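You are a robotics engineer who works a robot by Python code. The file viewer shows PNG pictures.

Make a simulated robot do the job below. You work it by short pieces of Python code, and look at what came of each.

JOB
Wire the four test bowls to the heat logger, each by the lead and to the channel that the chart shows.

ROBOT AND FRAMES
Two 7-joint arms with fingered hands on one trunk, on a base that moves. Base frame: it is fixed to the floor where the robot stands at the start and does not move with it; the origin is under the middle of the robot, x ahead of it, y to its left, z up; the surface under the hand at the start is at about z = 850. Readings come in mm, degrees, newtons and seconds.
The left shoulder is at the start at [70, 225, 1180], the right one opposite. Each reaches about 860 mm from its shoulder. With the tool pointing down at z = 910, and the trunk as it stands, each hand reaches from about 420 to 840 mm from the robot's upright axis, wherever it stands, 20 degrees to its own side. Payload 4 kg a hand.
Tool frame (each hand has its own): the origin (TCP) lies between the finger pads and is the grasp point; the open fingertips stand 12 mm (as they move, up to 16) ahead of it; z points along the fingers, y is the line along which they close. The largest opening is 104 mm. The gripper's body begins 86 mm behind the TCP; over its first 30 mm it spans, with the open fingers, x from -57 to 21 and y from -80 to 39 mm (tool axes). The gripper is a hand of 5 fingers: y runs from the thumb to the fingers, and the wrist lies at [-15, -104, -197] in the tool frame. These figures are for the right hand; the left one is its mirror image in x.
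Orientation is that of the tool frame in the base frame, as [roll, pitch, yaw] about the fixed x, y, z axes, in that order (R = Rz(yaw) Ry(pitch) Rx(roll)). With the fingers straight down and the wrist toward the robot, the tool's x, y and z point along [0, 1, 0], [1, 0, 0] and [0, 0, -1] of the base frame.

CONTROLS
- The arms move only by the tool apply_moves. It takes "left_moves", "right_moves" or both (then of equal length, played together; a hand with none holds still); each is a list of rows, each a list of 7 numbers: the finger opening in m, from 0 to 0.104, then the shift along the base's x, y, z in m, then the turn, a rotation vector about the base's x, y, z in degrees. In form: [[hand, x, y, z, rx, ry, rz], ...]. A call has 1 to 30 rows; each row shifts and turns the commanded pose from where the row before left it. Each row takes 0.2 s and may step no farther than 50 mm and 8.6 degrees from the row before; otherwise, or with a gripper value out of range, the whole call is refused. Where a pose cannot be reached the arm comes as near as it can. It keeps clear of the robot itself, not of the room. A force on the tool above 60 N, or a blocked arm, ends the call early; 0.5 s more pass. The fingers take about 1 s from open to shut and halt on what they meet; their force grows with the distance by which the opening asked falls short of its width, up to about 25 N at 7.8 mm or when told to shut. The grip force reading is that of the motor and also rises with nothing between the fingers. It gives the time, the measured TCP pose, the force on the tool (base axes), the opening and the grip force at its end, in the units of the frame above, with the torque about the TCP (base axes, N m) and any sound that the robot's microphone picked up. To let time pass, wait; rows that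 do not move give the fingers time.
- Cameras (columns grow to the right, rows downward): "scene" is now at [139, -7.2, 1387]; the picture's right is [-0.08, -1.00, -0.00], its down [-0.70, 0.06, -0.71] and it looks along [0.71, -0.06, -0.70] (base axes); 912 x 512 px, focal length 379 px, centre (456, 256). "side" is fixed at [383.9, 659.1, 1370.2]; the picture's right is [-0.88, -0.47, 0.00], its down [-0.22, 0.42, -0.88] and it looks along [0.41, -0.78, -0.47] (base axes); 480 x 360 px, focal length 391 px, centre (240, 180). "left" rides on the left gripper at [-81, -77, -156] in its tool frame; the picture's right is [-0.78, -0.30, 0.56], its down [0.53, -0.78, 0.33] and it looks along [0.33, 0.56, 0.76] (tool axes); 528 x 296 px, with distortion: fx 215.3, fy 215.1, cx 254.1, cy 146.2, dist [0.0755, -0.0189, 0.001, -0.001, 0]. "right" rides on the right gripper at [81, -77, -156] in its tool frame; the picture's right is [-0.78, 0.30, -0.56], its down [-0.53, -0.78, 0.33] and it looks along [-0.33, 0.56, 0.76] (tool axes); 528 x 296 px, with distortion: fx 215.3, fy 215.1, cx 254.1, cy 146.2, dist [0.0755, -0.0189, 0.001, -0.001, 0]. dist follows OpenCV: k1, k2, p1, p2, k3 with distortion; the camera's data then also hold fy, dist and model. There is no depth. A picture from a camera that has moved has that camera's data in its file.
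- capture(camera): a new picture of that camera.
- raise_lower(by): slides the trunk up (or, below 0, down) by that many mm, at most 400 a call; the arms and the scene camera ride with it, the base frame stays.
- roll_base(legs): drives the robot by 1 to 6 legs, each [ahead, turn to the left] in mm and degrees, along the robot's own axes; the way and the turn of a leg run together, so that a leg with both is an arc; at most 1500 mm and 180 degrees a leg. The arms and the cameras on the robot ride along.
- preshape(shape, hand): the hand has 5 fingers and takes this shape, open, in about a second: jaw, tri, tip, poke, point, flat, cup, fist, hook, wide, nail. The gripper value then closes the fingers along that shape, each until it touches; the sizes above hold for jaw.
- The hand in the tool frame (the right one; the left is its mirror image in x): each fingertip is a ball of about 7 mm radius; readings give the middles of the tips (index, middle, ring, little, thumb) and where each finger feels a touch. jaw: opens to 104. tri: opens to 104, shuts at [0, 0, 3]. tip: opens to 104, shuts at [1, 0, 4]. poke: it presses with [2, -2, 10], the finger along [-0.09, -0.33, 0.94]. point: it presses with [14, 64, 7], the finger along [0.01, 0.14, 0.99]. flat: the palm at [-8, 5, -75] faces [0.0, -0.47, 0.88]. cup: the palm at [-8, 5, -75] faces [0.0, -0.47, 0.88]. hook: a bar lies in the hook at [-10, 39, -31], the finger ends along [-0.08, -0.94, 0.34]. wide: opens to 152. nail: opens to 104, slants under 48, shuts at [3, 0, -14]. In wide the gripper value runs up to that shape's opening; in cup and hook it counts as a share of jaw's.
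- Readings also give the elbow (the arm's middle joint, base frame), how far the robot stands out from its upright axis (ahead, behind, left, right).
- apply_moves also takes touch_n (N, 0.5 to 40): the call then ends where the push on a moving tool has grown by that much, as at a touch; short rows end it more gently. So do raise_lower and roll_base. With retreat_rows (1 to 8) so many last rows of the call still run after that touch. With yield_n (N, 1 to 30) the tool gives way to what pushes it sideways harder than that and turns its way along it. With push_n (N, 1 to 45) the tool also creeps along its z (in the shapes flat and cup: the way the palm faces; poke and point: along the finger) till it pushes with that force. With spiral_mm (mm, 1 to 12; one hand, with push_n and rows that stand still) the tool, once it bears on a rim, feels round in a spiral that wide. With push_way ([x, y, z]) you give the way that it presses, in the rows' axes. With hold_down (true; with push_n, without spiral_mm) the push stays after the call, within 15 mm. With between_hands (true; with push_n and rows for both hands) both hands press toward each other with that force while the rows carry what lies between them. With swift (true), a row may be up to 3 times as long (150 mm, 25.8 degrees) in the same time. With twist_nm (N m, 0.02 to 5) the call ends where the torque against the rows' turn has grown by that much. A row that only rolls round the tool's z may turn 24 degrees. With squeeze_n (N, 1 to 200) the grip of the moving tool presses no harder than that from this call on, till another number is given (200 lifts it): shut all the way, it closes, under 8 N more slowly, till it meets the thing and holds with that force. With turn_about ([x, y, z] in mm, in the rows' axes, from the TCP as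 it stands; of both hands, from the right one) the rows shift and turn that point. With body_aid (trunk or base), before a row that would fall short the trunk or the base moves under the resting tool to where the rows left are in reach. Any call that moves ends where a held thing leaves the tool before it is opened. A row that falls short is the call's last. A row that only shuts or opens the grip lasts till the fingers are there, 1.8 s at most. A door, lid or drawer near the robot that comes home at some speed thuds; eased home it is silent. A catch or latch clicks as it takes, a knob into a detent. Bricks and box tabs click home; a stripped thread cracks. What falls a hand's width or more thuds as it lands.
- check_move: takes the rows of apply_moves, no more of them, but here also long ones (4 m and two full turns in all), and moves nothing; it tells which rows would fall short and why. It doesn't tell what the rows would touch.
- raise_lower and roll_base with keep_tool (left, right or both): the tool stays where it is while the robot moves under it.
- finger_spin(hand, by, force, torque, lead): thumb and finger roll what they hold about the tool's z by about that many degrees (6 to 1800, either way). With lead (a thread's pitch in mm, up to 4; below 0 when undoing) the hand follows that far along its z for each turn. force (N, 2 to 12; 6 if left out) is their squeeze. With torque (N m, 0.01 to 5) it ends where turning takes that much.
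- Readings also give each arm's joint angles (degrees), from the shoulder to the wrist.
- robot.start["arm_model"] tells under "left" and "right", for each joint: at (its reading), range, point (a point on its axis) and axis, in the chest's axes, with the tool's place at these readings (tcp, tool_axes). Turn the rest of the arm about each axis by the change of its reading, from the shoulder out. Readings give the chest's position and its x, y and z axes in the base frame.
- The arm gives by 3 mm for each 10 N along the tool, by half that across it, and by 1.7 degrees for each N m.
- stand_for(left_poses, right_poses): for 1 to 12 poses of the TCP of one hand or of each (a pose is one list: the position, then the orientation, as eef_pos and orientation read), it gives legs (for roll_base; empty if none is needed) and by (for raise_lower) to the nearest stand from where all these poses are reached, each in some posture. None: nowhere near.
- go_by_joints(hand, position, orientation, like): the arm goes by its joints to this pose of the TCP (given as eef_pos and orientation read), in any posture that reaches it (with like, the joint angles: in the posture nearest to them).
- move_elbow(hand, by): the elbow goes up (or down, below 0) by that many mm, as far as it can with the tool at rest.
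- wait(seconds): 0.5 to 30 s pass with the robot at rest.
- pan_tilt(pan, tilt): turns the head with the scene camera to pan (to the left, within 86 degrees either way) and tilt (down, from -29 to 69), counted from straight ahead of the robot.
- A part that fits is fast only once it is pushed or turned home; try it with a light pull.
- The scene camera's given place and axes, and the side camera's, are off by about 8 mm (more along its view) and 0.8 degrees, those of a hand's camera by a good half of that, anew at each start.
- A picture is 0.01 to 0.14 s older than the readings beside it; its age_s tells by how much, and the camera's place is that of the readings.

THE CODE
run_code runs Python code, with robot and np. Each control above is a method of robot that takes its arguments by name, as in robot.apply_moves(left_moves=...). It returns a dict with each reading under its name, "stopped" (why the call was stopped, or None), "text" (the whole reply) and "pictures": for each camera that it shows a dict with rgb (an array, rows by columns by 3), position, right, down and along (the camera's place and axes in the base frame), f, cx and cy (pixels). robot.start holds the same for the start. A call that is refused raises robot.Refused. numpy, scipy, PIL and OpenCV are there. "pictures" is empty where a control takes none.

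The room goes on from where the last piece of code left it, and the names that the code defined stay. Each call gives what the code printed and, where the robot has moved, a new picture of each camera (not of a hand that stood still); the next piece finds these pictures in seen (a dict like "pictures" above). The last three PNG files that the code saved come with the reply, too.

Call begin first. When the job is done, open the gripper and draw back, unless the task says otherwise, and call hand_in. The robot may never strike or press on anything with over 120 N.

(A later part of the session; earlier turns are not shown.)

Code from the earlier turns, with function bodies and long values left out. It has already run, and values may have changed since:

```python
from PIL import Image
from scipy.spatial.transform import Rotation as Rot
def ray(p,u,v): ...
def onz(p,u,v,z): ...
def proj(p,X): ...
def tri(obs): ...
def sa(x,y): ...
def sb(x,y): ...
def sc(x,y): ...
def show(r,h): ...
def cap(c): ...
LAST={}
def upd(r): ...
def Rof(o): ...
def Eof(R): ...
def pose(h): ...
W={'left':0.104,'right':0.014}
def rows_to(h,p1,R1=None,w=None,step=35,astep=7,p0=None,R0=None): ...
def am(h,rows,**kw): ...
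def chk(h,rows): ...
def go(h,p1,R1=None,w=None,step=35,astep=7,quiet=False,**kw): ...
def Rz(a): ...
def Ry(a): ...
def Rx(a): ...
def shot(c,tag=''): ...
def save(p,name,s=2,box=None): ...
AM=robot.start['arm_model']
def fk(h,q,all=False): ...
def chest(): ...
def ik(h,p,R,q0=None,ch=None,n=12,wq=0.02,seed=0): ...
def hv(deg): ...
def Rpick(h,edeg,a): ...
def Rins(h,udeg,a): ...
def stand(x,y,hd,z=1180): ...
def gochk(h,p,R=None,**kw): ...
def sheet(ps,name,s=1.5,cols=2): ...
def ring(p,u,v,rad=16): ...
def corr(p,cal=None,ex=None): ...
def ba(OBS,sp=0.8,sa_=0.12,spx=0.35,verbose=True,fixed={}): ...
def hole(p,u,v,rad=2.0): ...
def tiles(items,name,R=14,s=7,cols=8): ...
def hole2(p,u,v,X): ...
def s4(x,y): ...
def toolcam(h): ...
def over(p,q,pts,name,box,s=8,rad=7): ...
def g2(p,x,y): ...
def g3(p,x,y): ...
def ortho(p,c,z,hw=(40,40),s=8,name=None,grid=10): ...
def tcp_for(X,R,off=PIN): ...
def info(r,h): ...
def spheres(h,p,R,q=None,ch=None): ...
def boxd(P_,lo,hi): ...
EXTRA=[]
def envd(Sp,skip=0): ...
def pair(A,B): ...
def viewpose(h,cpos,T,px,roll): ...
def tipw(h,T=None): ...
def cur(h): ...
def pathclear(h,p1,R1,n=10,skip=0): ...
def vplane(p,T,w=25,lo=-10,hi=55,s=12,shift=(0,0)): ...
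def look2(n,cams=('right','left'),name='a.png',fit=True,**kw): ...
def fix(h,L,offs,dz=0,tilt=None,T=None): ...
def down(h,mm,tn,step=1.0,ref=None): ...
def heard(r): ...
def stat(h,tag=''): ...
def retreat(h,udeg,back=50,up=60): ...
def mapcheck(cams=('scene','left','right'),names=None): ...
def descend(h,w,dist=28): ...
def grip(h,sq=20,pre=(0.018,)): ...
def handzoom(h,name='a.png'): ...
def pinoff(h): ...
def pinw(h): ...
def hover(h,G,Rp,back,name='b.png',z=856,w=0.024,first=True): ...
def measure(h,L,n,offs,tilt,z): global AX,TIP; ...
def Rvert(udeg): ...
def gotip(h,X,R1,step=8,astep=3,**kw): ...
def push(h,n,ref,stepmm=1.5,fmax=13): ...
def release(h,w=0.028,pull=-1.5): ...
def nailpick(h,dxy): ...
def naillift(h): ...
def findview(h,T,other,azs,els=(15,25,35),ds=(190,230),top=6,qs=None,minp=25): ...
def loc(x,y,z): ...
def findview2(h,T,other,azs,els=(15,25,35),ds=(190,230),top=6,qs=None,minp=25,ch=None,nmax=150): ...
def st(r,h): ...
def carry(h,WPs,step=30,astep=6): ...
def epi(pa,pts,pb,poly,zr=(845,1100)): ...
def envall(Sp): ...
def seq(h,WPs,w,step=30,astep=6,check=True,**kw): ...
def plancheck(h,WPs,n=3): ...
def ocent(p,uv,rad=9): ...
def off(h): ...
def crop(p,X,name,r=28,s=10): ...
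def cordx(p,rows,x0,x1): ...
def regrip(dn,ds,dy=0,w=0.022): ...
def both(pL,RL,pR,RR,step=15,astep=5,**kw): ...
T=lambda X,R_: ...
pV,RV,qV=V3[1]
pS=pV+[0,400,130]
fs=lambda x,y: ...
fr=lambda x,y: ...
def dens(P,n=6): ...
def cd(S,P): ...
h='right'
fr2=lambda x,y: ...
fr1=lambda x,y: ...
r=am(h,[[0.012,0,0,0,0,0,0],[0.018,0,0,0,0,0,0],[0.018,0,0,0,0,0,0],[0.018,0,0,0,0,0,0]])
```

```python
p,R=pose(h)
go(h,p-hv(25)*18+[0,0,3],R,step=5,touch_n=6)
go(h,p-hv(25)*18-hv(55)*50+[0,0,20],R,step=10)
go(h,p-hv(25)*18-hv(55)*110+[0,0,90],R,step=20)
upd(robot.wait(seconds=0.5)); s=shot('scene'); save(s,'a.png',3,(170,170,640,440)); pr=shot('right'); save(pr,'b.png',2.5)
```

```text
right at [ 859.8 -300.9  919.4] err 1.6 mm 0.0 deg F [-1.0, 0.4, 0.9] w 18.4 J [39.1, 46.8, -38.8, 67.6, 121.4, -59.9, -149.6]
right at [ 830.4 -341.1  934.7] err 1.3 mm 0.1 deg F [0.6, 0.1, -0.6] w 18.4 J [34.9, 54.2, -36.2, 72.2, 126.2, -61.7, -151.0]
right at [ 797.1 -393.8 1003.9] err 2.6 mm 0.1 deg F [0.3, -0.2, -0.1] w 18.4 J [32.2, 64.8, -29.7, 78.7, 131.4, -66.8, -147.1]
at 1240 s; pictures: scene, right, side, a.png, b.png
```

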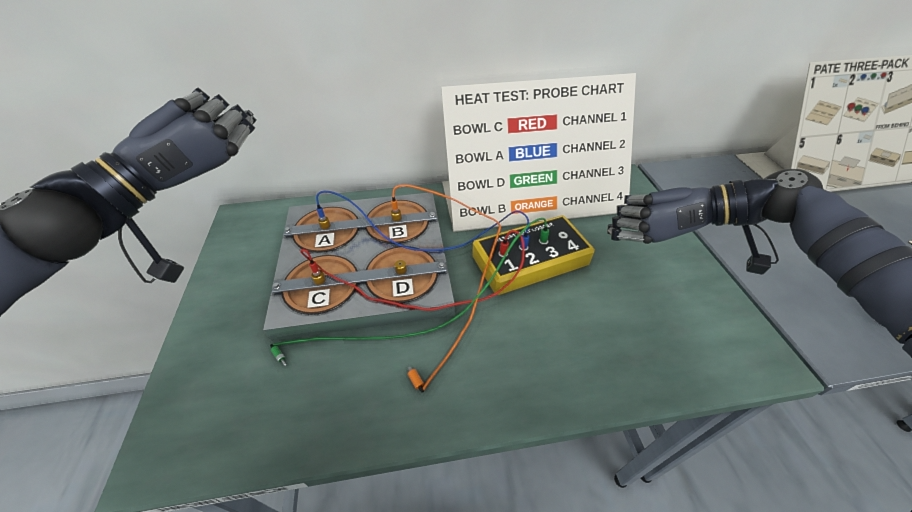

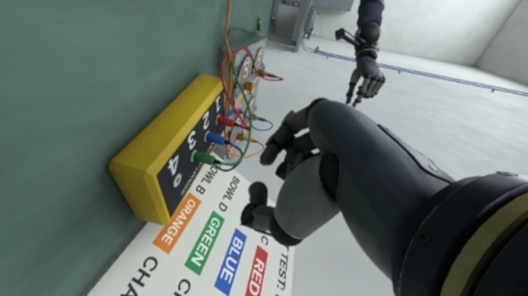

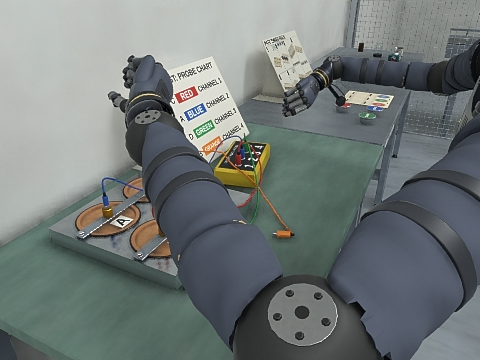

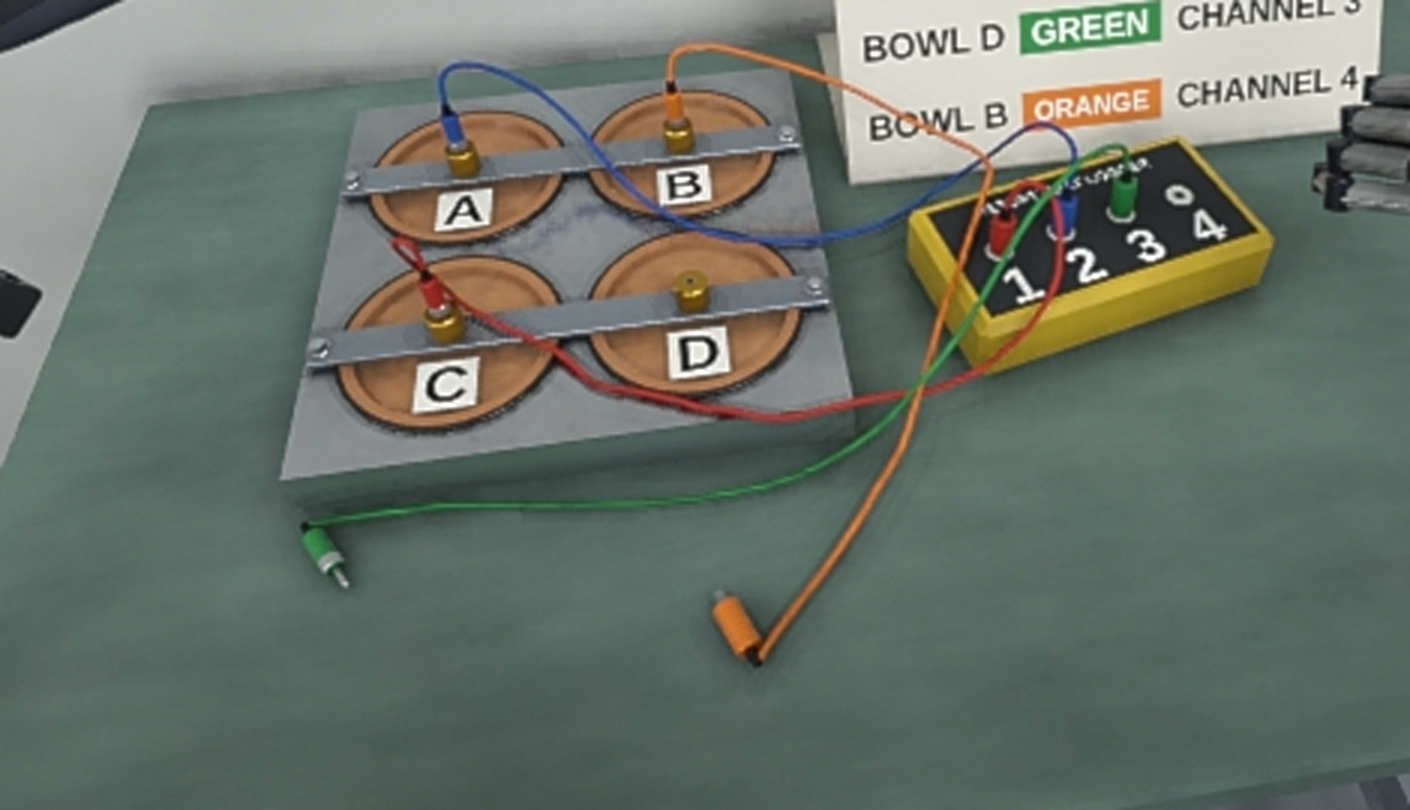

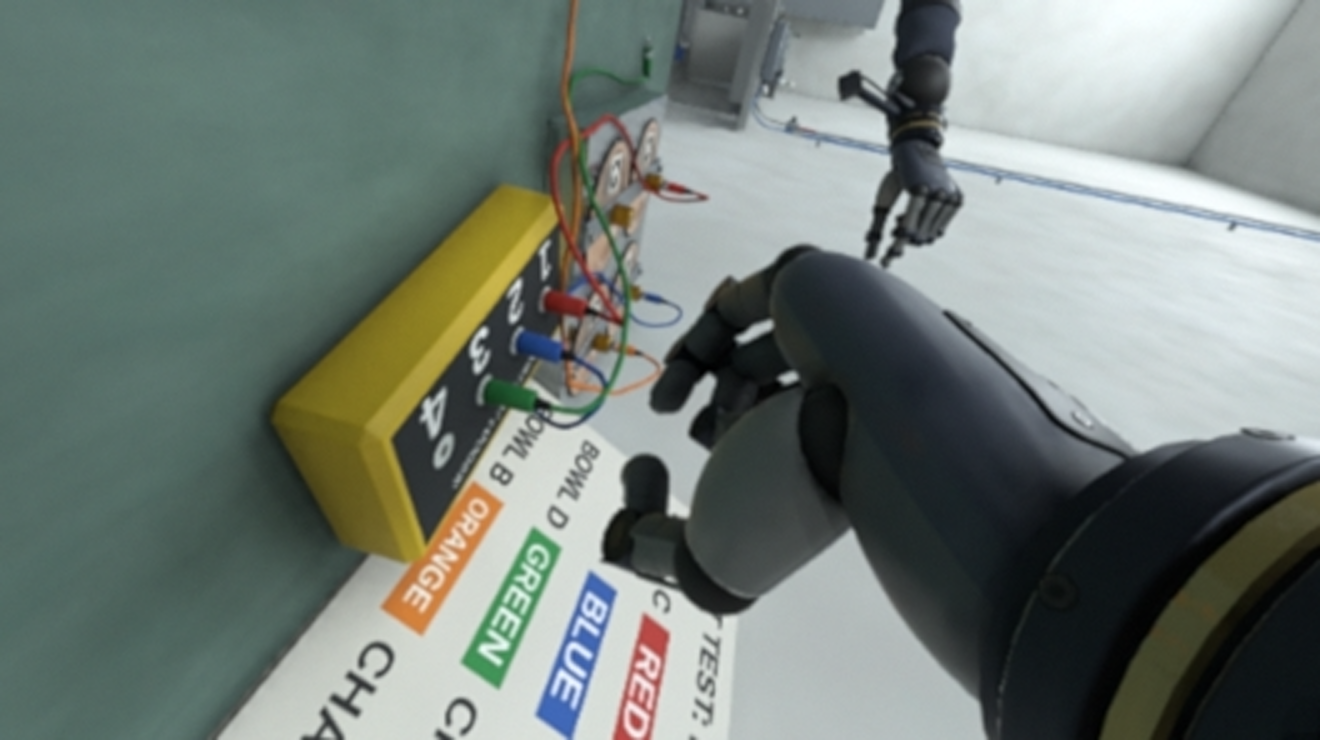

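```python
EXTRA.append(('green3',[760,-310,0],[885,-150,985]))
a=ortho(s,(630,-20),857,(50,50),6); b=ortho(s,(700,200),856,(50,50),6); Image.fromarray(np.hstack([a,b])).save('a.png')
GO=np.array([629,-20.5,857.])
for hh,es in(('right',(24,50,80,110,140,170,204)),('left',(204,234,264,294,324,354,384))):
  for aa in(0,-20,20):
    for e in es:
        R=Rpick(hh,e,aa); p=GO-R@np.array([0,0,-12]); o=ik(hh,p,R,n=5)[0]; S=spheres(hh,p,R,o[2]); print(hh,aa,e,o[0],o[1],o[2],o[3],envall(S))
```

```text
right 0 24 0.0 16 [  84.   -7. -120.   92. -105.   97.  -10.] [ 610. -199. 1196.] {'table': -14}
right 0 50 0.0 20 [  85.   -3. -122.  102. -121.   93.  -25.] [ 614. -222. 1200.] {'table': -14}
right 0 80 0.0 16 [  73.   12. -112.  112. -148.   93.  -58.] [ 599. -303. 1137.] {'table': -14}
right 0 110 0.0 27 [ 21.  18. -58. 117.   3. -85.  44.] [ 414. -339.  946.] {'table': -14}
right 0 140 0.0 29 [  75.   29. -112.  115.   30.  -47.   62.] [ 574. -400. 1155.] {'table': -14}
right 0 170 0.0 20 [  24.   19.  -45.  107. -131.   76.  152.] [ 430. -352.  957.] {'table': -14}
right 0 204 0.0 49 [ 60.  27. -85.  94. -87.  59. 123.] [ 552. -386. 1090.] {'table': -14}
right -20 24 0.0 12 [  82.  -11. -119.   75.  -91.  102.  -32.] [ 604. -176. 1187.] {'table': -14}
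right -20 50 0.0 13 [  84.  -10. -121.   87. -106.  100.  -45.] [ 607. -182. 1194.] {'table': -14}
right -20 80 0.0 17 [  81.   -3. -120.  100. -128.   98.  -63.] [ 611. -219. 1180.] {'table': -14}
right -20 110 0.0 16 [ 54.  15. -96. 112.  12. -99.  69.] [ 550. -318. 1048.] {'table': -14}
right -20 140 0.0 26 [ 11.  11. -49. 118.  -3. -79.  -3.] [ 361. -307.  921.] {'table': -14}
right -20 170 0.0 27 [ 26.  27. -58. 117.  29. -64. -20.] [ 430. -388.  972.] {'table': -14}
right -20 204 0.0 37 [  40.   31.  -66.  107. -112.   58.  120.] [ 482. -411. 1021.] {'table': -14}
right 20 24 0.0 9 [   1.  -14.  -46.  102.  -52. -104.  102.] [ 307. -163.  923.] {'table': -14}
right 20 50 0.0 20 [  1.  -3. -48. 113. -38. -93.  85.] [ 305. -226.  911.] {'table': -14}
right 20 80 0.0 25 [ 11.  16. -52. 119.  -9. -82.  73.] [ 360. -330.  926.] {'table': -14}
right 20 110 0.0 27 [  74.   32. -115.  117.   17.  -48.  106.] [ 565. -413. 1151.] {'table': -14}
right 20 140 0.0 33 [  70.   36. -106.  108. -122.   29. -139.] [ 550. -431. 1139.] {'table': -14, 'tray': 32}
right 20 170 0.0 16 [ 65.  30. -95.  93. -79.  45. 156.] [ 557. -404. 1116.] {'table': -14, 'tray': 34}
right 20 204 0.0 41 [ 67.  18. -94.  75. -65.  70. 120.] [ 583. -336. 1115.] {'table': -14, 'tray': 31}
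left 0 204 0.0 25 [  76.   34. -112.  112. -134.   34. -147.] [ 558.  363. 1165.] {'table': -14}
left 0 234 0.0 26 [ 40.  32. -74. 118.  21. -69.  45.] [ 472.  352. 1019.] {'table': -14}
left 0 264 0.0 25 [ 11.  10. -49. 118. -11. -90.  42.] [357. 235. 920.] {'table': -14}
left 0 294 0.0 16 [  73.   11. -112.  111. -143.   99.  -48.] [ 595.  239. 1137.] {'table': -14}
left 0 324 0.0 14 [  80.    1. -116.  100. -119.  101.  -20.] [ 607.  182. 1171.] {'table': -14}
left 0 354 0.0 12 [  79.   -3. -115.   87. -101.  103.   -1.] [ 606.  160. 1172.] {'table': -14}
left 0 384 0.0 8 [  80.   -4. -114.   76.   95. -101. -164.] [ 605.  155. 1174.] {'table': -14}
left -20 204 0.0 24 [ 15.  21. -49. 120.  16. -71. -16.] [375. 299. 940.] {'table': -14}
left -20 234 0.0 26 [ 27.  20. -68. 118.  -3. -87.  29.] [433. 291. 961.] {'table': -14}
left -20 264 0.0 17 [  4.  -6. -46. 110. -38. -94.  22.] [319. 145. 915.] {'table': -14}
left -20 294 0.0 13 [  80.   -2. -118.   97. -123.  102.  -56.] [ 606.  166. 1172.] {'table': -14}
left -20 324 0.0 14 [  84.   -8. -121.   84.  -99.  101.  -38.] [ 606.  134. 1194.] {'table': -14}
left -20 354 0.0 13 [  82.   -8. -119.   72.  -83.  102.  -23.] [ 605.  135. 1186.] {'table': -14}
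left -20 384 0.0 14 [  80.   -3. -115.   66.  -71.  101.   -5.] [ 606.  160. 1173.] {'table': -14}
left 20 204 0.0 3 [  85.   30. -123.  101.  -71.   19.  169.] [ 573.  349. 1201.] {'table': -14, 'tray': 31}
left 20 234 0.0 27 [  39.   38.  -71.  114. -137.   50. -140.] [ 457.  384. 1033.] {'table': -14, 'tray': 35}
left 20 264 0.0 23 [ 29.  33. -68. 121.  11. -69.  77.] [429. 358. 993.] {'table': -14}
left 20 294 0.0 25 [  5.  11. -49. 119. -20. -87.  78.] [327. 239. 915.] {'table': -14}
left 20 324 0.0 16 [ -1.  -7. -45. 110. -46. -97.  92.] [293. 138. 914.] {'table': -14}
left 20 354 0.0 12 [  82.   -6. -122.   97.   69. -101. -160.] [ 606.  143. 1185.] {'table': -14}
left 20 384 0.0 10 [  79.   -9. -117.   81.   84. -105. -146.] [ 600.  130. 1167.] {'table': -14}
at 1240 s; pictures: a.png
```

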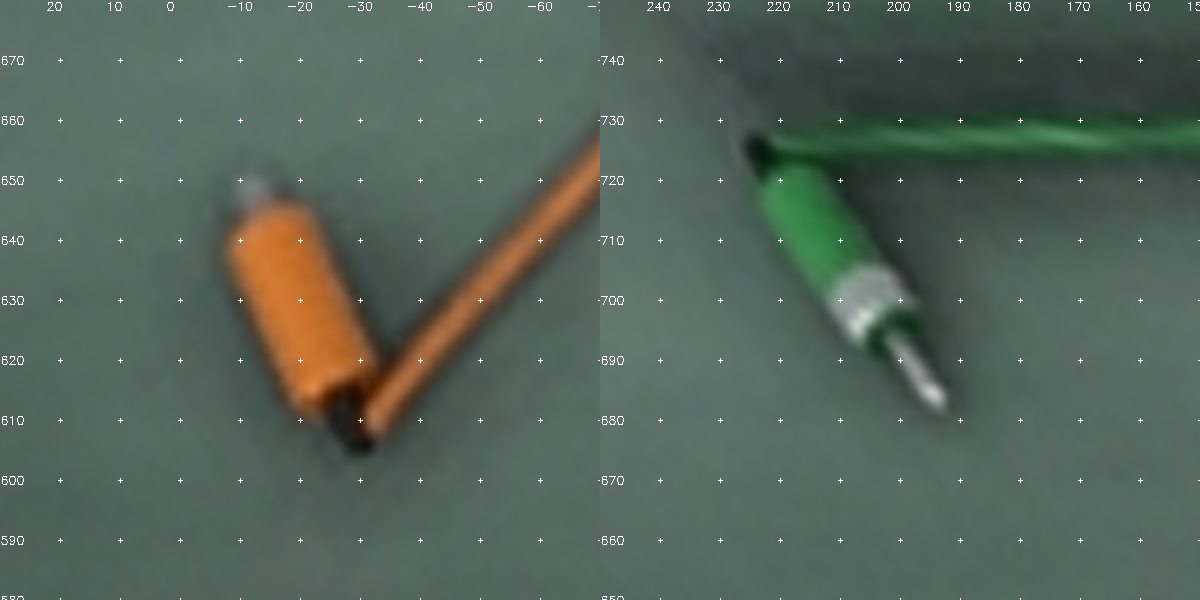

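```python
hl='left'
PO=np.array([-2.7,0,-13.])
def tp(X,R): return np.array(X,float)-R@PO
R0_=Rpick(hl,204,0)
WL=[(np.array([720,120,1080.]),Rot.from_rotvec(Rot.from_matrix(R0_@RV.T).as_rotvec()*0.5).as_matrix()@RV),(tp([635,0,950],R0_),R0_),(tp([629,-20.5,857],R0_),R0_)]
for e,X in((234,[628,-20,870]),(264,[626,-20,870]),(294,[624,-20,870]),(320,[622,-20,870])):
    R=Rpick(hl,e,0); WL.append((tp(X,R),R))
plancheck(hl,WL)
rc=[];p0,R0=pose(hl)
for p_,R_ in WL: rc+=rows_to(hl,p_,R_,0.026,70,15,p0=p0,R0=R0); p0,R0=p_,R_
print(len(rc),chk(hl,rc[:30])['text'][:900])
print(AM['left']['range'])
```

```text
[ 720.  120. 1080.] margin 12 [ 47.  65. -49. 132.  55. -39. -17.] pair 445 {}
[637.   1. 937.] margin 13 [ 58.  40. -74. 120.  61. -60.  10.] pair 321 {}
[631. -19. 844.] margin 26 [ 41.  34. -70. 112.  48. -57.   3.] pair 317 {'table': -14}
[630. -18. 857.] margin 24 [ 41.  32. -74. 120.  23. -71.  45.] pair 301 {'table': -14}
[626. -17. 857.] margin 23 [ 48.  25. -86. 120.  13. -91.  83.] pair 274 {'table': -7}
[623. -18. 857.] margin 13 [  72.   12. -109.  113.   36. -102.  131.] pair 243 {'table': -7}
[620. -18. 857.] margin 11 [  79.    3. -114.  104.   58. -104.  158.] pair 215 {'table': -7}
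17 every row is in reach
left fingertips at the last pose, as now bent (base frame): [[630.0, -5.0, 853.0], [609.0, -16.0, 904.0], [595.0, -8.0, 913.0], [585.0, -1.0, 918.0], [607.0, -32.0, 854.0]]
[[-66.0, 170.0], [-23.0, 147.0], [-147.0, 147.0], [2.0, 144.0], [-164.0, 164.0], [-115.0, 115.0], [-172.0, 172.0]]
at 1240 s; pictures: scene, side
```

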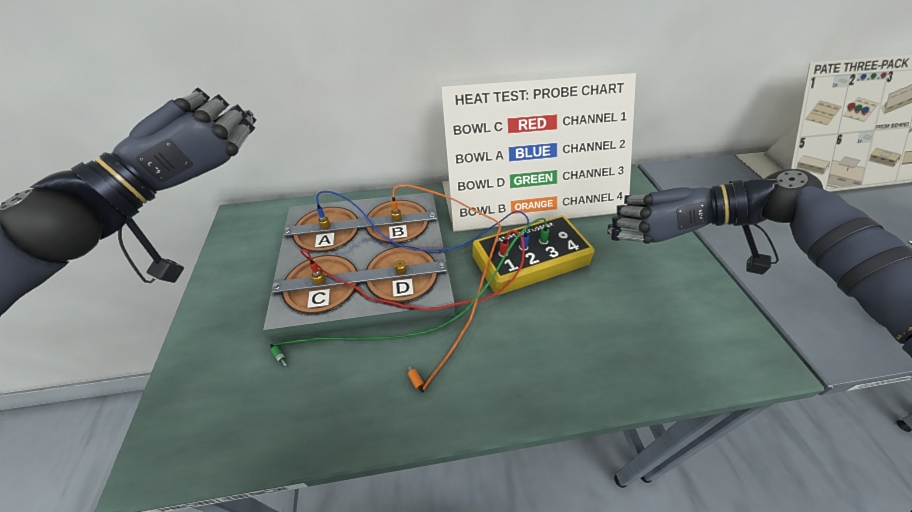

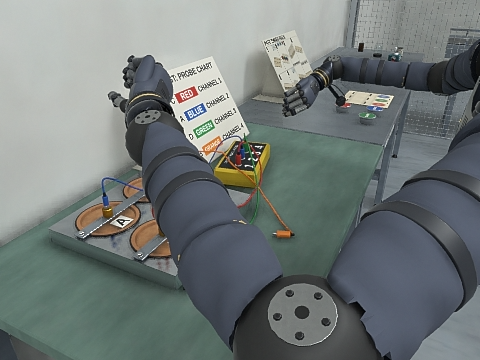

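```python
upd(robot.preshape(shape='nail',hand=hl)); am(hl,[[0.026,0,0,0,0,0,0]]*4)
seq(hl,WL[:2],0.026,step=25,astep=6)
G=np.array([629,-20.5,858.]); hover(hl,G,R0_,hv(204)*0,z=857,w=0.026,first=False)
```

```text
left at [636.    2.  938.1] err 2.0 0.5 J [90.8, 39.2, -111.8, 120.9, 61.5, -37.1, 27.9]
left at [631.7 -21.5 864.8] err 3.4 mm 0.4 deg F [0.0, 0.5, 0.3] w 24.8 J [79.9, 33.5, -113.0, 113.5, 49.4, -33.9, 32.4]
pinch [629.18 -22.41 879.51] elbow [562.5, 361.7, 1185.1]
at 1249 s; pictures: scene, left, side, b.png
```

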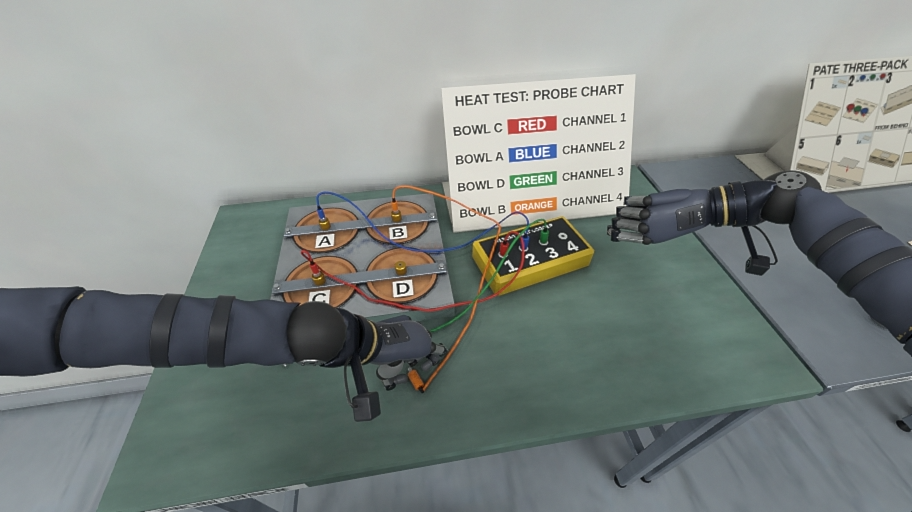

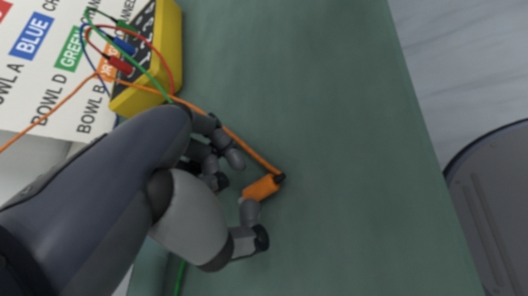

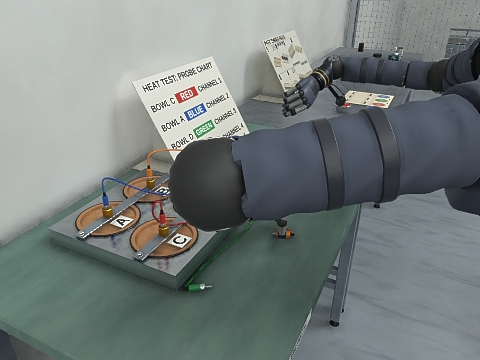

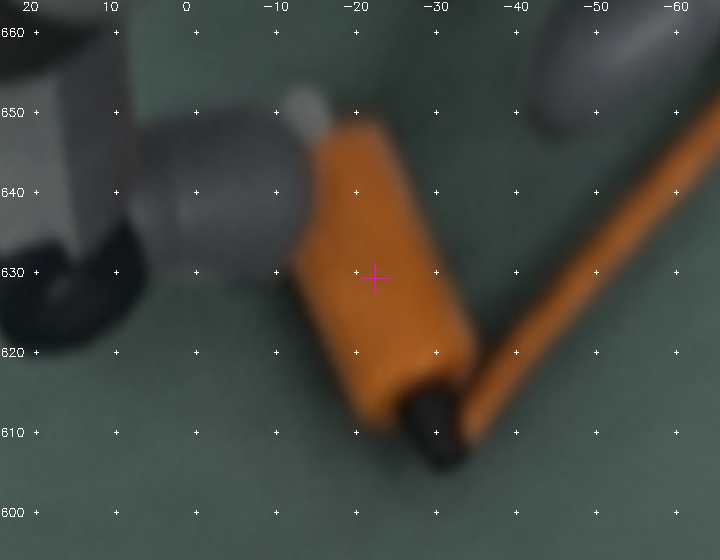

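```python
nailpick(hl,(4.0,2.0)); print(pose(hl)[0])
```

```text
STOP stopped in row 13 (left hand): the force on the tool changed by as much as was asked; the commanded pose now lies on the row's line, as far along as the tool got
[635.28 -19.61 857.81] [[-6.5, 15.0, -7.1], None, None, None, None] [-1.0, 0.1, 0.6]
[633.68 -18.21 856.31] 11.3 4.8 [[-5.4, 10.8, -11.8], None, None, None, [-3.2, -7.7, -15.2]] [0.8, 0.4, 2.1]
[636.1 -17.2 841.8]
at 1255 s; pictures: scene, left, side, b.png, a.png
```

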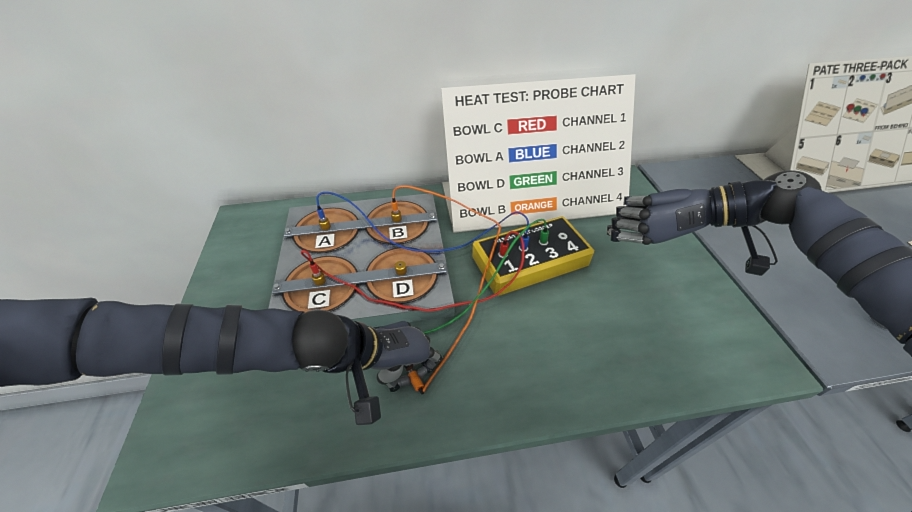

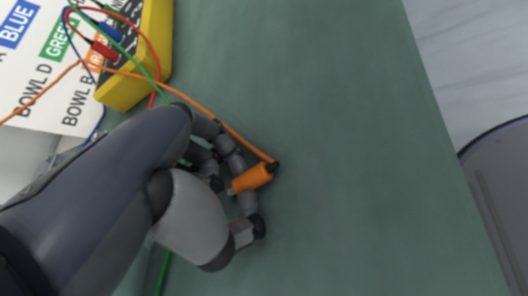

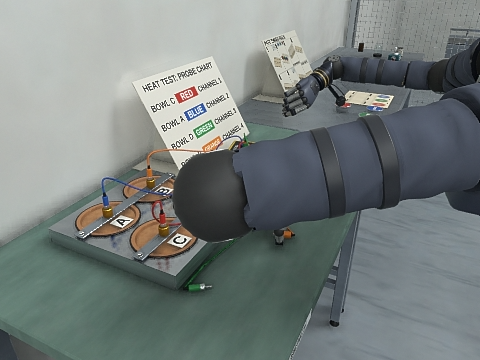

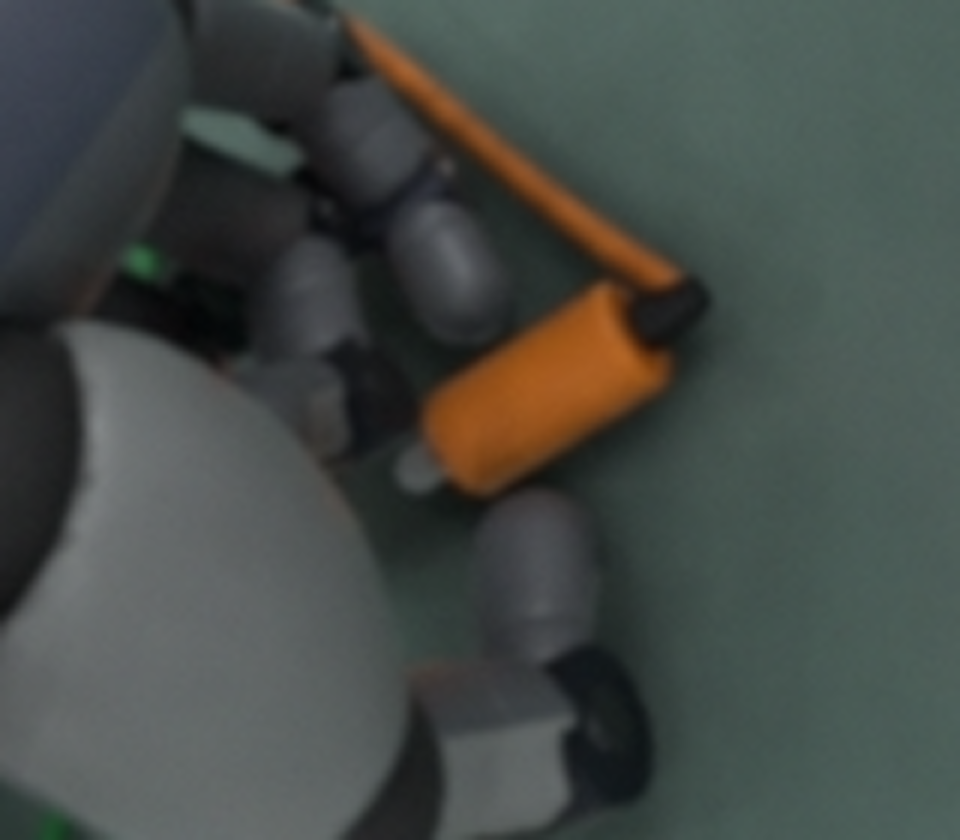

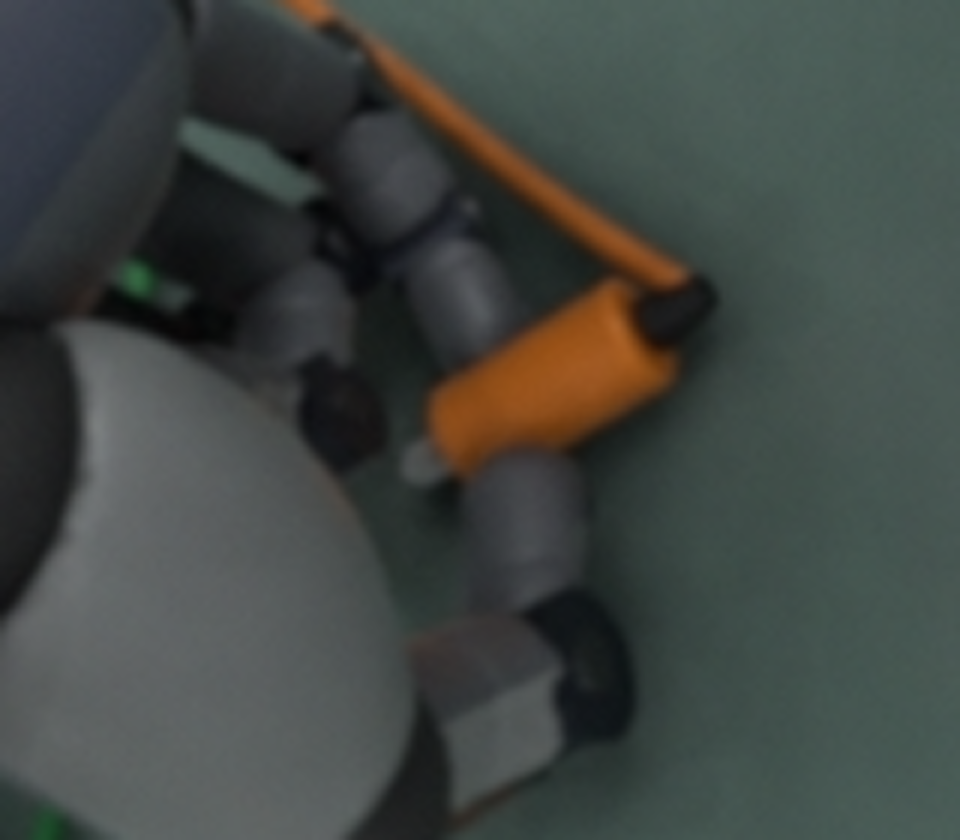

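```python
r=am(hl,[[0.0,0,0,0,0,0,0]]*3,squeeze_n=10); st(r,hl)
r=am(hl,[[0.0,0,0,0.003,0,0,0]]*4); st(r,hl)
r=am(hl,[[0.0,0,0,0,0,0,0]]*5,squeeze_n=20); st(r,hl); print(pose(hl)[0])
handzoom(hl)
WL=[]
for e,X in((234,[630,-22,870]),(264,[625,-25,870]),(294,[620,-28,870]),(322,[615,-30,870])):
    R=Rpick(hl,e,0); WL.append((tp(X,R),R))
plancheck(hl,WL)
rc=[];p0,R0=pose(hl)
for p_,R_ in WL: rc+=rows_to(hl,p_,R_,0.0,70,8,p0=p0,R0=R0); p0,R0=p_,R_
print(len(rc),chk(hl,rc[:30])['text'][:600])
```

```text
t 1255.6 w 9.5 gf 10.3 [[-3.7, 9.2, -11.4], None, None, None, [-2.5, -7.6, -15.2]] F [-0.3, -0.3, 4.1] []
t 1256.8 w 8.8 gf 10.2 [[-3.0, 7.1, -13.8], None, None, None, [-2.3, -7.4, -15.0]] F [0.0, 0.1, -0.5] []
t 1257.9 w 8.4 gf 20.4 [[-4.0, 7.6, -14.0], None, None, None, [-2.9, -8.2, -14.9]] F [-0.6, 0.8, -0.3] []
[636.4 -17.8 853.6]
[632. -20. 857.] margin 25 [ 42.  32. -76. 119.  23. -70.  46.] pair 301 {'table': -9}
[625. -22. 857.] margin 23 [ 47.  24. -86. 119.  13. -92.  82.] pair 272 {'table': -7}
[619. -26. 857.] margin 12 [  71.   10. -109.  112.   36. -103.  131.] pair 238 {'table': -7}
[613. -28. 857.] margin 10 [  78.    0. -114.  102.   60. -105.  160.] pair 207 {'table': -7}
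16 every row is in reach
left fingertips at the last pose, as now bent (base frame): [[623.0, -22.0, 870.0], [605.0, -24.0, 915.0], [591.0, -16.0, 921.0], [581.0, -9.0, 926.0], [607.0, -39.0, 872.0]]
at 1258 s; pictures: scene, left, side, a.png
```

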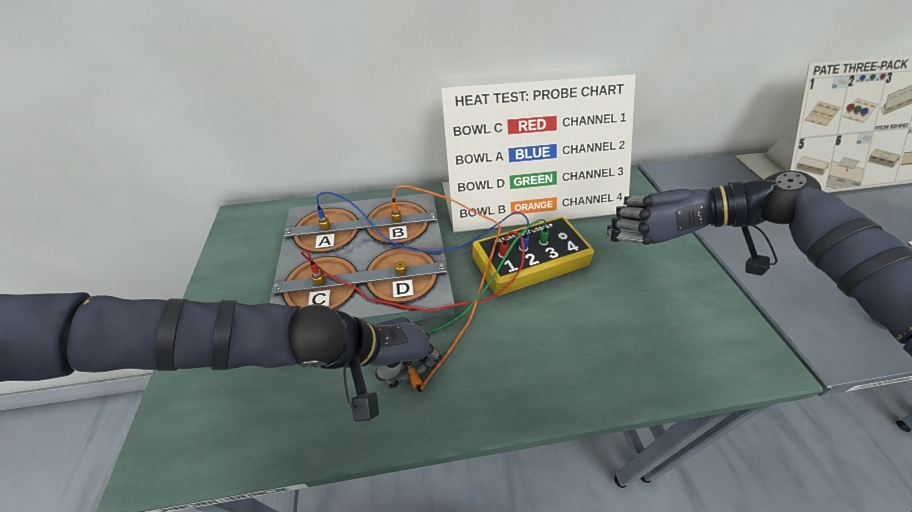

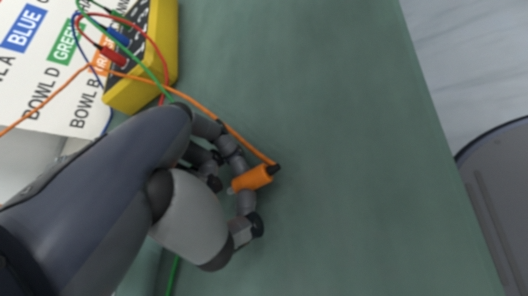

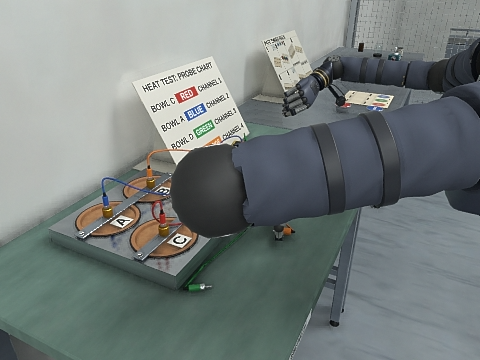

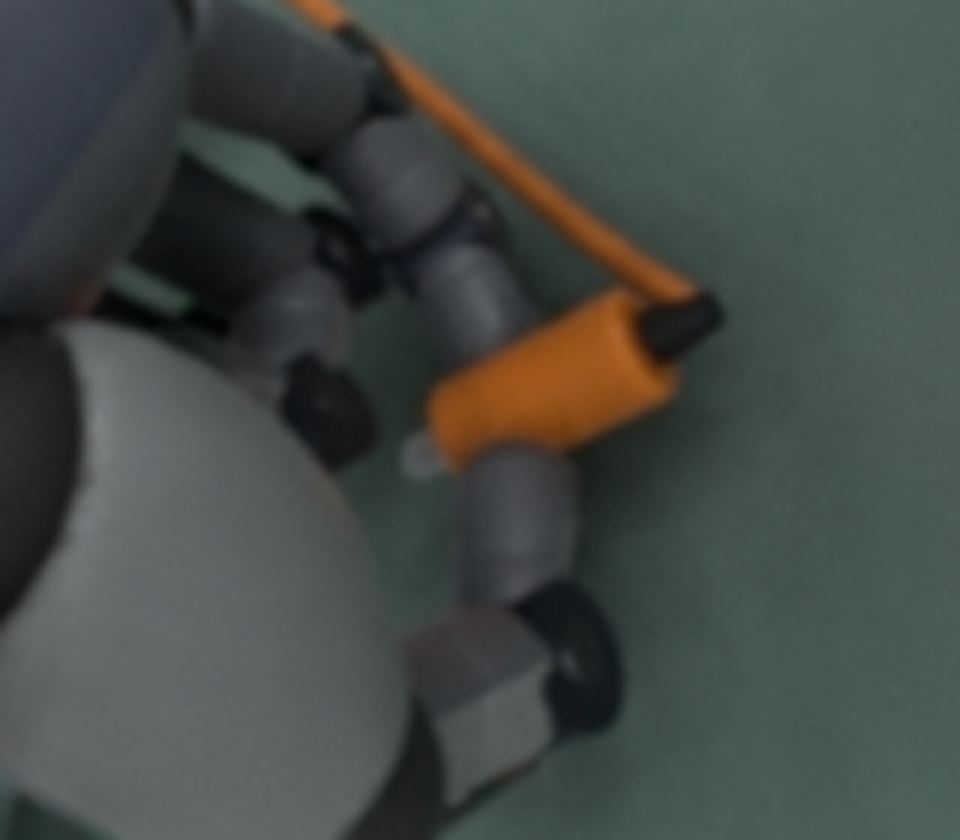

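```python
WL=[]
for e,X in((234,[626,-14,870]),(264,[614,-12,870]),(294,[604,-16,870]),(320,[600,-24,870])):
    R=Rpick(hl,e,0); WL.append((tp(X,R),R))
plancheck(hl,WL)
r=seq(hl,WL,0.0,step=8,astep=4)
if r is not None:
    st(r,hl)
    if not r['stopped']:
        r=am(hl,[[0.0,0,0,-0.0015,0,0,0]]*12,touch_n=2); st(r,hl); print(pose(hl)[0])
handzoom(hl)
```

```text
[628. -12. 857.] margin 24 [ 41.  33. -75. 120.  23. -70.  45.] pair 305 {'table': -9}
[614.  -9. 857.] margin 22 [ 43.  26. -83. 122.  10. -93.  79.] pair 274 {'table': -7}
[603. -14. 857.] margin 9 [  68.   13. -108.  116.   33. -106.  131.] pair 256 {'table': -7}
[598. -22. 857.] margin 10 [  78.    1. -115.  106.   59. -105.  161.] pair 219 {'table': -7}
left at [598.4 -23.  855.1] err 2.1 0.2 J [66.6, 4.8, -104.8, 105.9, 47.0, -115.1, 153.3]
t 1265.3 w 7.9 gf 20.2 [[-5.3, 7.6, -13.7], None, None, None, [-3.6, -8.1, -14.6]] F [-0.5, -0.8, -0.4] []
STOP stopped in row 11 (left hand): the force on the tool changed by as much as was asked; the commanded pose now lies on the row's line, as far along as the tool got
t 1268.0 w 8.5 gf 19.4 [[-5.4, 7.4, -13.9], None, None, None, [-3.7, -8.5, -14.7]] F [0.0, -0.4, 1.2] []
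[599.9 -23.5 843.3]
at 1268 s; pictures: scene, left, side, a.png
```

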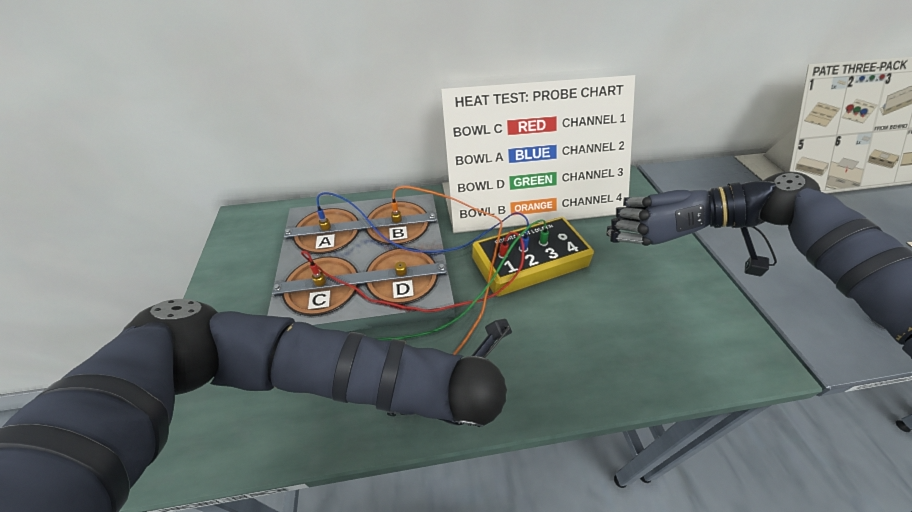

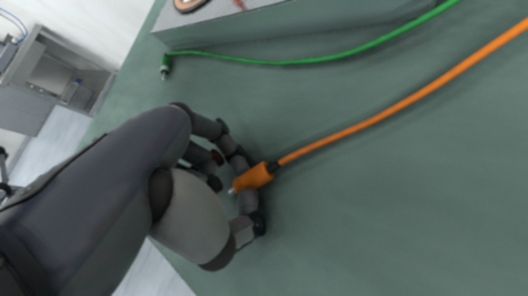

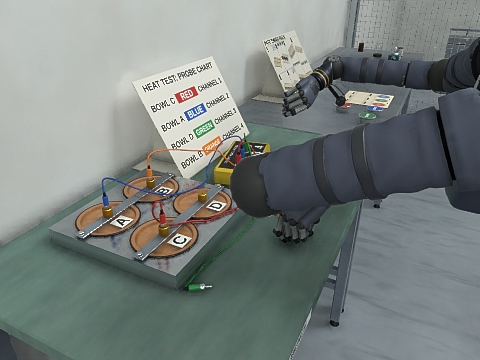

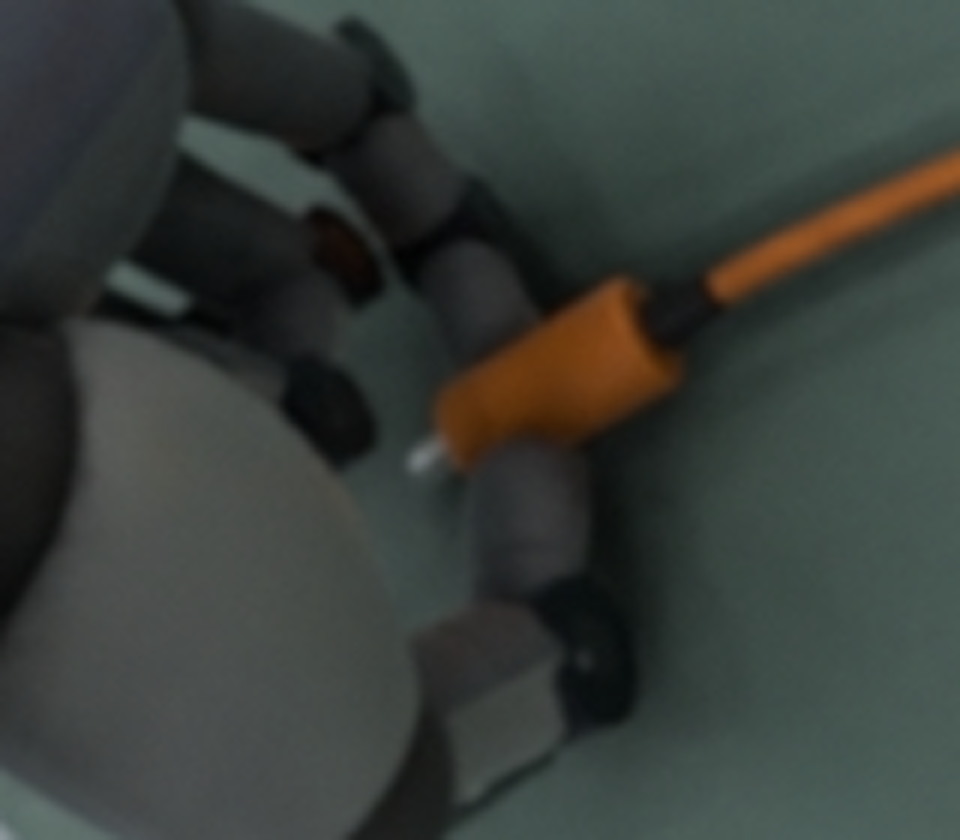

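```python
r=am(hl,[[0.014,0,0,0,0,0,0],[0.02,0,0,0,0,0,0],[0.026,0,0,0,0,0,0],[0.026,0,0,0,0,0,0]]); st(r,hl)
am(hl,[[0.026,0,0,0.008,0,0,0]]*4)
Rm=Rot.from_rotvec(Rot.from_matrix(R0_@RV.T).as_rotvec()*0.5).as_matrix()@RV
WL=[(tp([625,-10,915],Rpick(hl,285,0)),Rpick(hl,285,0)),(tp([645,20,945],Rpick(hl,245,0)),Rpick(hl,245,0)),(tp([660,60,980],R0_),R0_),(np.array([760,140,1100.]),Rm),(pS,RV)]
plancheck(hl,WL)
seq(hl,WL,0.02,step=25,astep=6)
upd(robot.wait(seconds=0.5)); s=shot('scene'); ortho(s,(605,-25),857,(50,50),8,'a.png')
```

```text
t 1270.1 w 25.9 gf 0.0 [[-5.5, 15.4, -5.8], None, None, None, None] F [-0.3, 0.8, 2.0] []
[624.  -7. 902.] margin 9 [  79.   16. -110.  121.   39.  -98.  126.] pair 229 {'table': 20}
[646.  22. 932.] margin 16 [ 63.  39. -85. 128.  32. -76.  65.] pair 266 {}
[662.  61. 967.] margin 17 [ 60.  49. -70. 119.  73. -59.  -1.] pair 327 {}
[ 760.  140. 1100.] margin 19 [ 51.  64. -48. 124.  66. -39. -28.] pair 403 {}
[ 857.  173. 1197.] margin 23 [ 61.  64. -64. 107.  33.   8. -24.] pair 460 {}
left at [ 857.2  171.3 1198.2] err 2.0 0.5 J [54.9, 62.8, -55.7, 106.4, 5.9, 7.3, 1.7]
at 1280 s; pictures: scene, left, side, a.png
```

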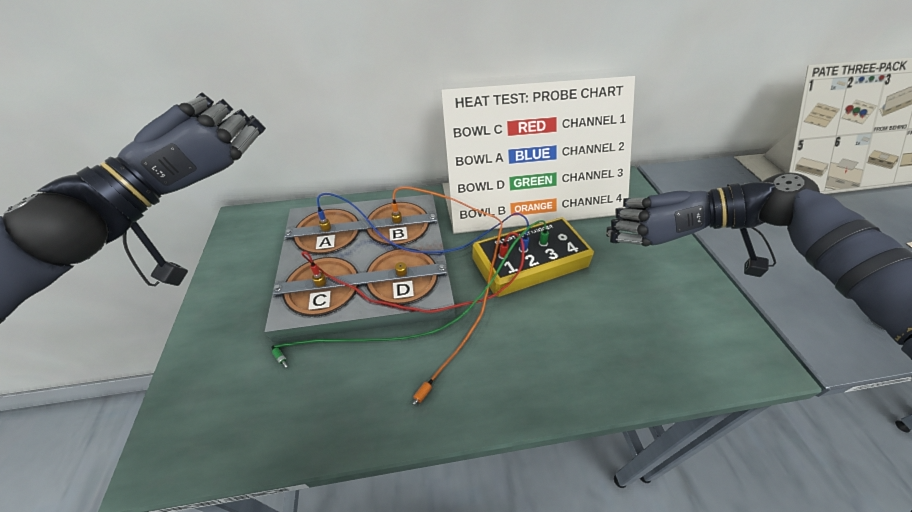

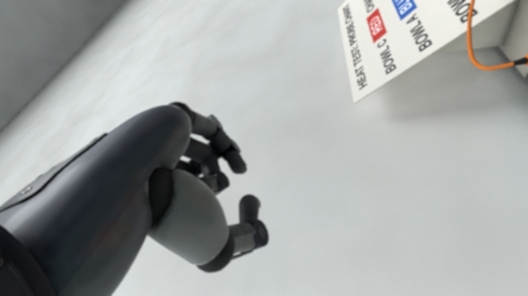

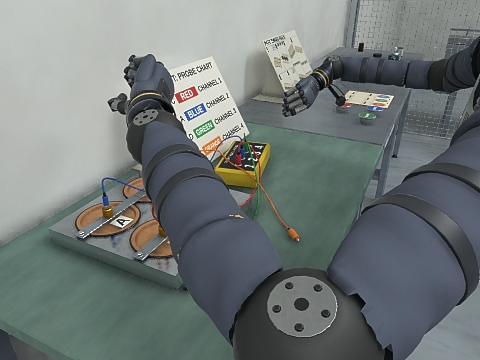

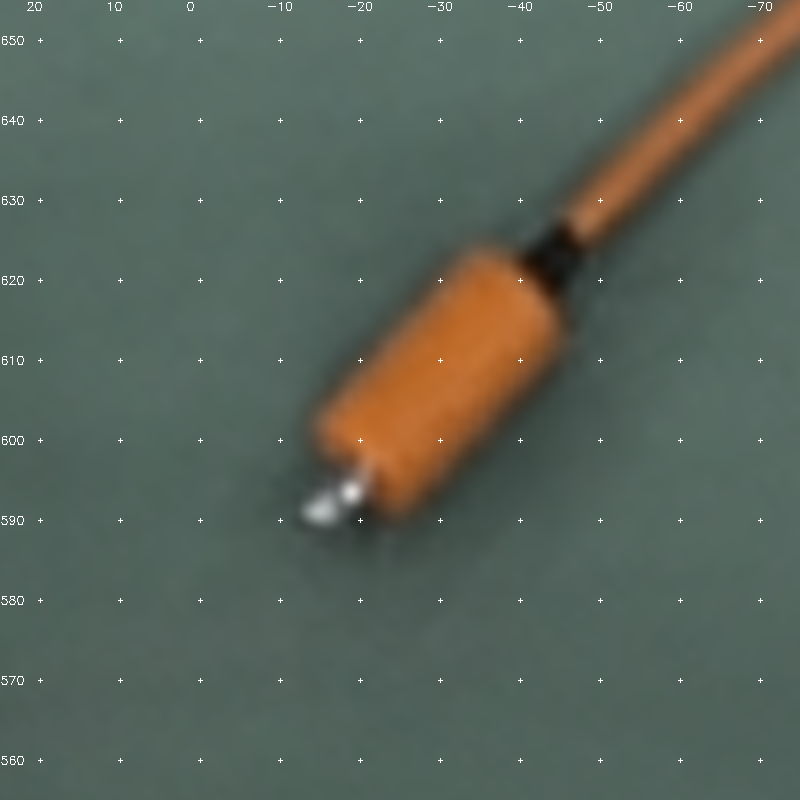

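```python
h='right'
G=np.array([607,-30.,858.]); Rp=Rpick(h,137,30)
WR=[(np.array([730,-340,1020.]),Rins(h,8,70)),(np.array([660,-170,1000.]),Rins(h,-25,105)),(tcp_for(G+[5,-8,80],Rp,pinoff(h)),Rp)]
plancheck(h,WR+[(tcp_for(G,Rp,pinoff(h)),Rp)])
pV4=pV+[8,-45,0]
print(ik('left',pV4,RV,np.array([41.3,-3.4,-56.6,78.5,-37.7,-14.4,-1.9])))
r=seq(h,WR,0.026,step=25,astep=6)
if r is not None and not r['stopped']: hover(h,G,Rp,hv(137)*0,z=857,w=0.026,first=False)
```

```text
[ 730. -340. 1020.] margin 41 [ 45.  66. -39.  98. 107. -74. -83.] pair 434 {}
[ 660. -170. 1000.] margin 33 [ 59.  56. -62. 111.  98. -65. -13.] pair 298 {}
[608. -35. 924.] margin 28 [ 42.  41. -63. 116.  70. -53.  24.] pair 258 {}
[603. -27. 844.] margin 31 [ 31.  36. -61. 107.  65. -49.  14.] pair 265 {'table': -14}
[(np.float64(0.0), 17, array([ 56.,  -6., -76.,  67., -58., -25.,  38.]), array([ 556.,  145., 1066.]))]
right at [607.2 -34.6 925.1] err 1.6 0.4 J [43.5, 41.7, -64.5, 116.2, 70.6, -52.5, 24.4]
right at [603.6 -26.5 866.8] err 1.3 mm 0.6 deg F [-0.3, 0.1, -0.2] w 26.2 J [38.1, 39.6, -67.1, 110.6, 66.9, -46.4, 19.3]
pinch [606.79 -29.82 880.92] elbow [461.7, -448.3, 1040.7]
at 1287 s; pictures: scene, right, side, b.png
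```

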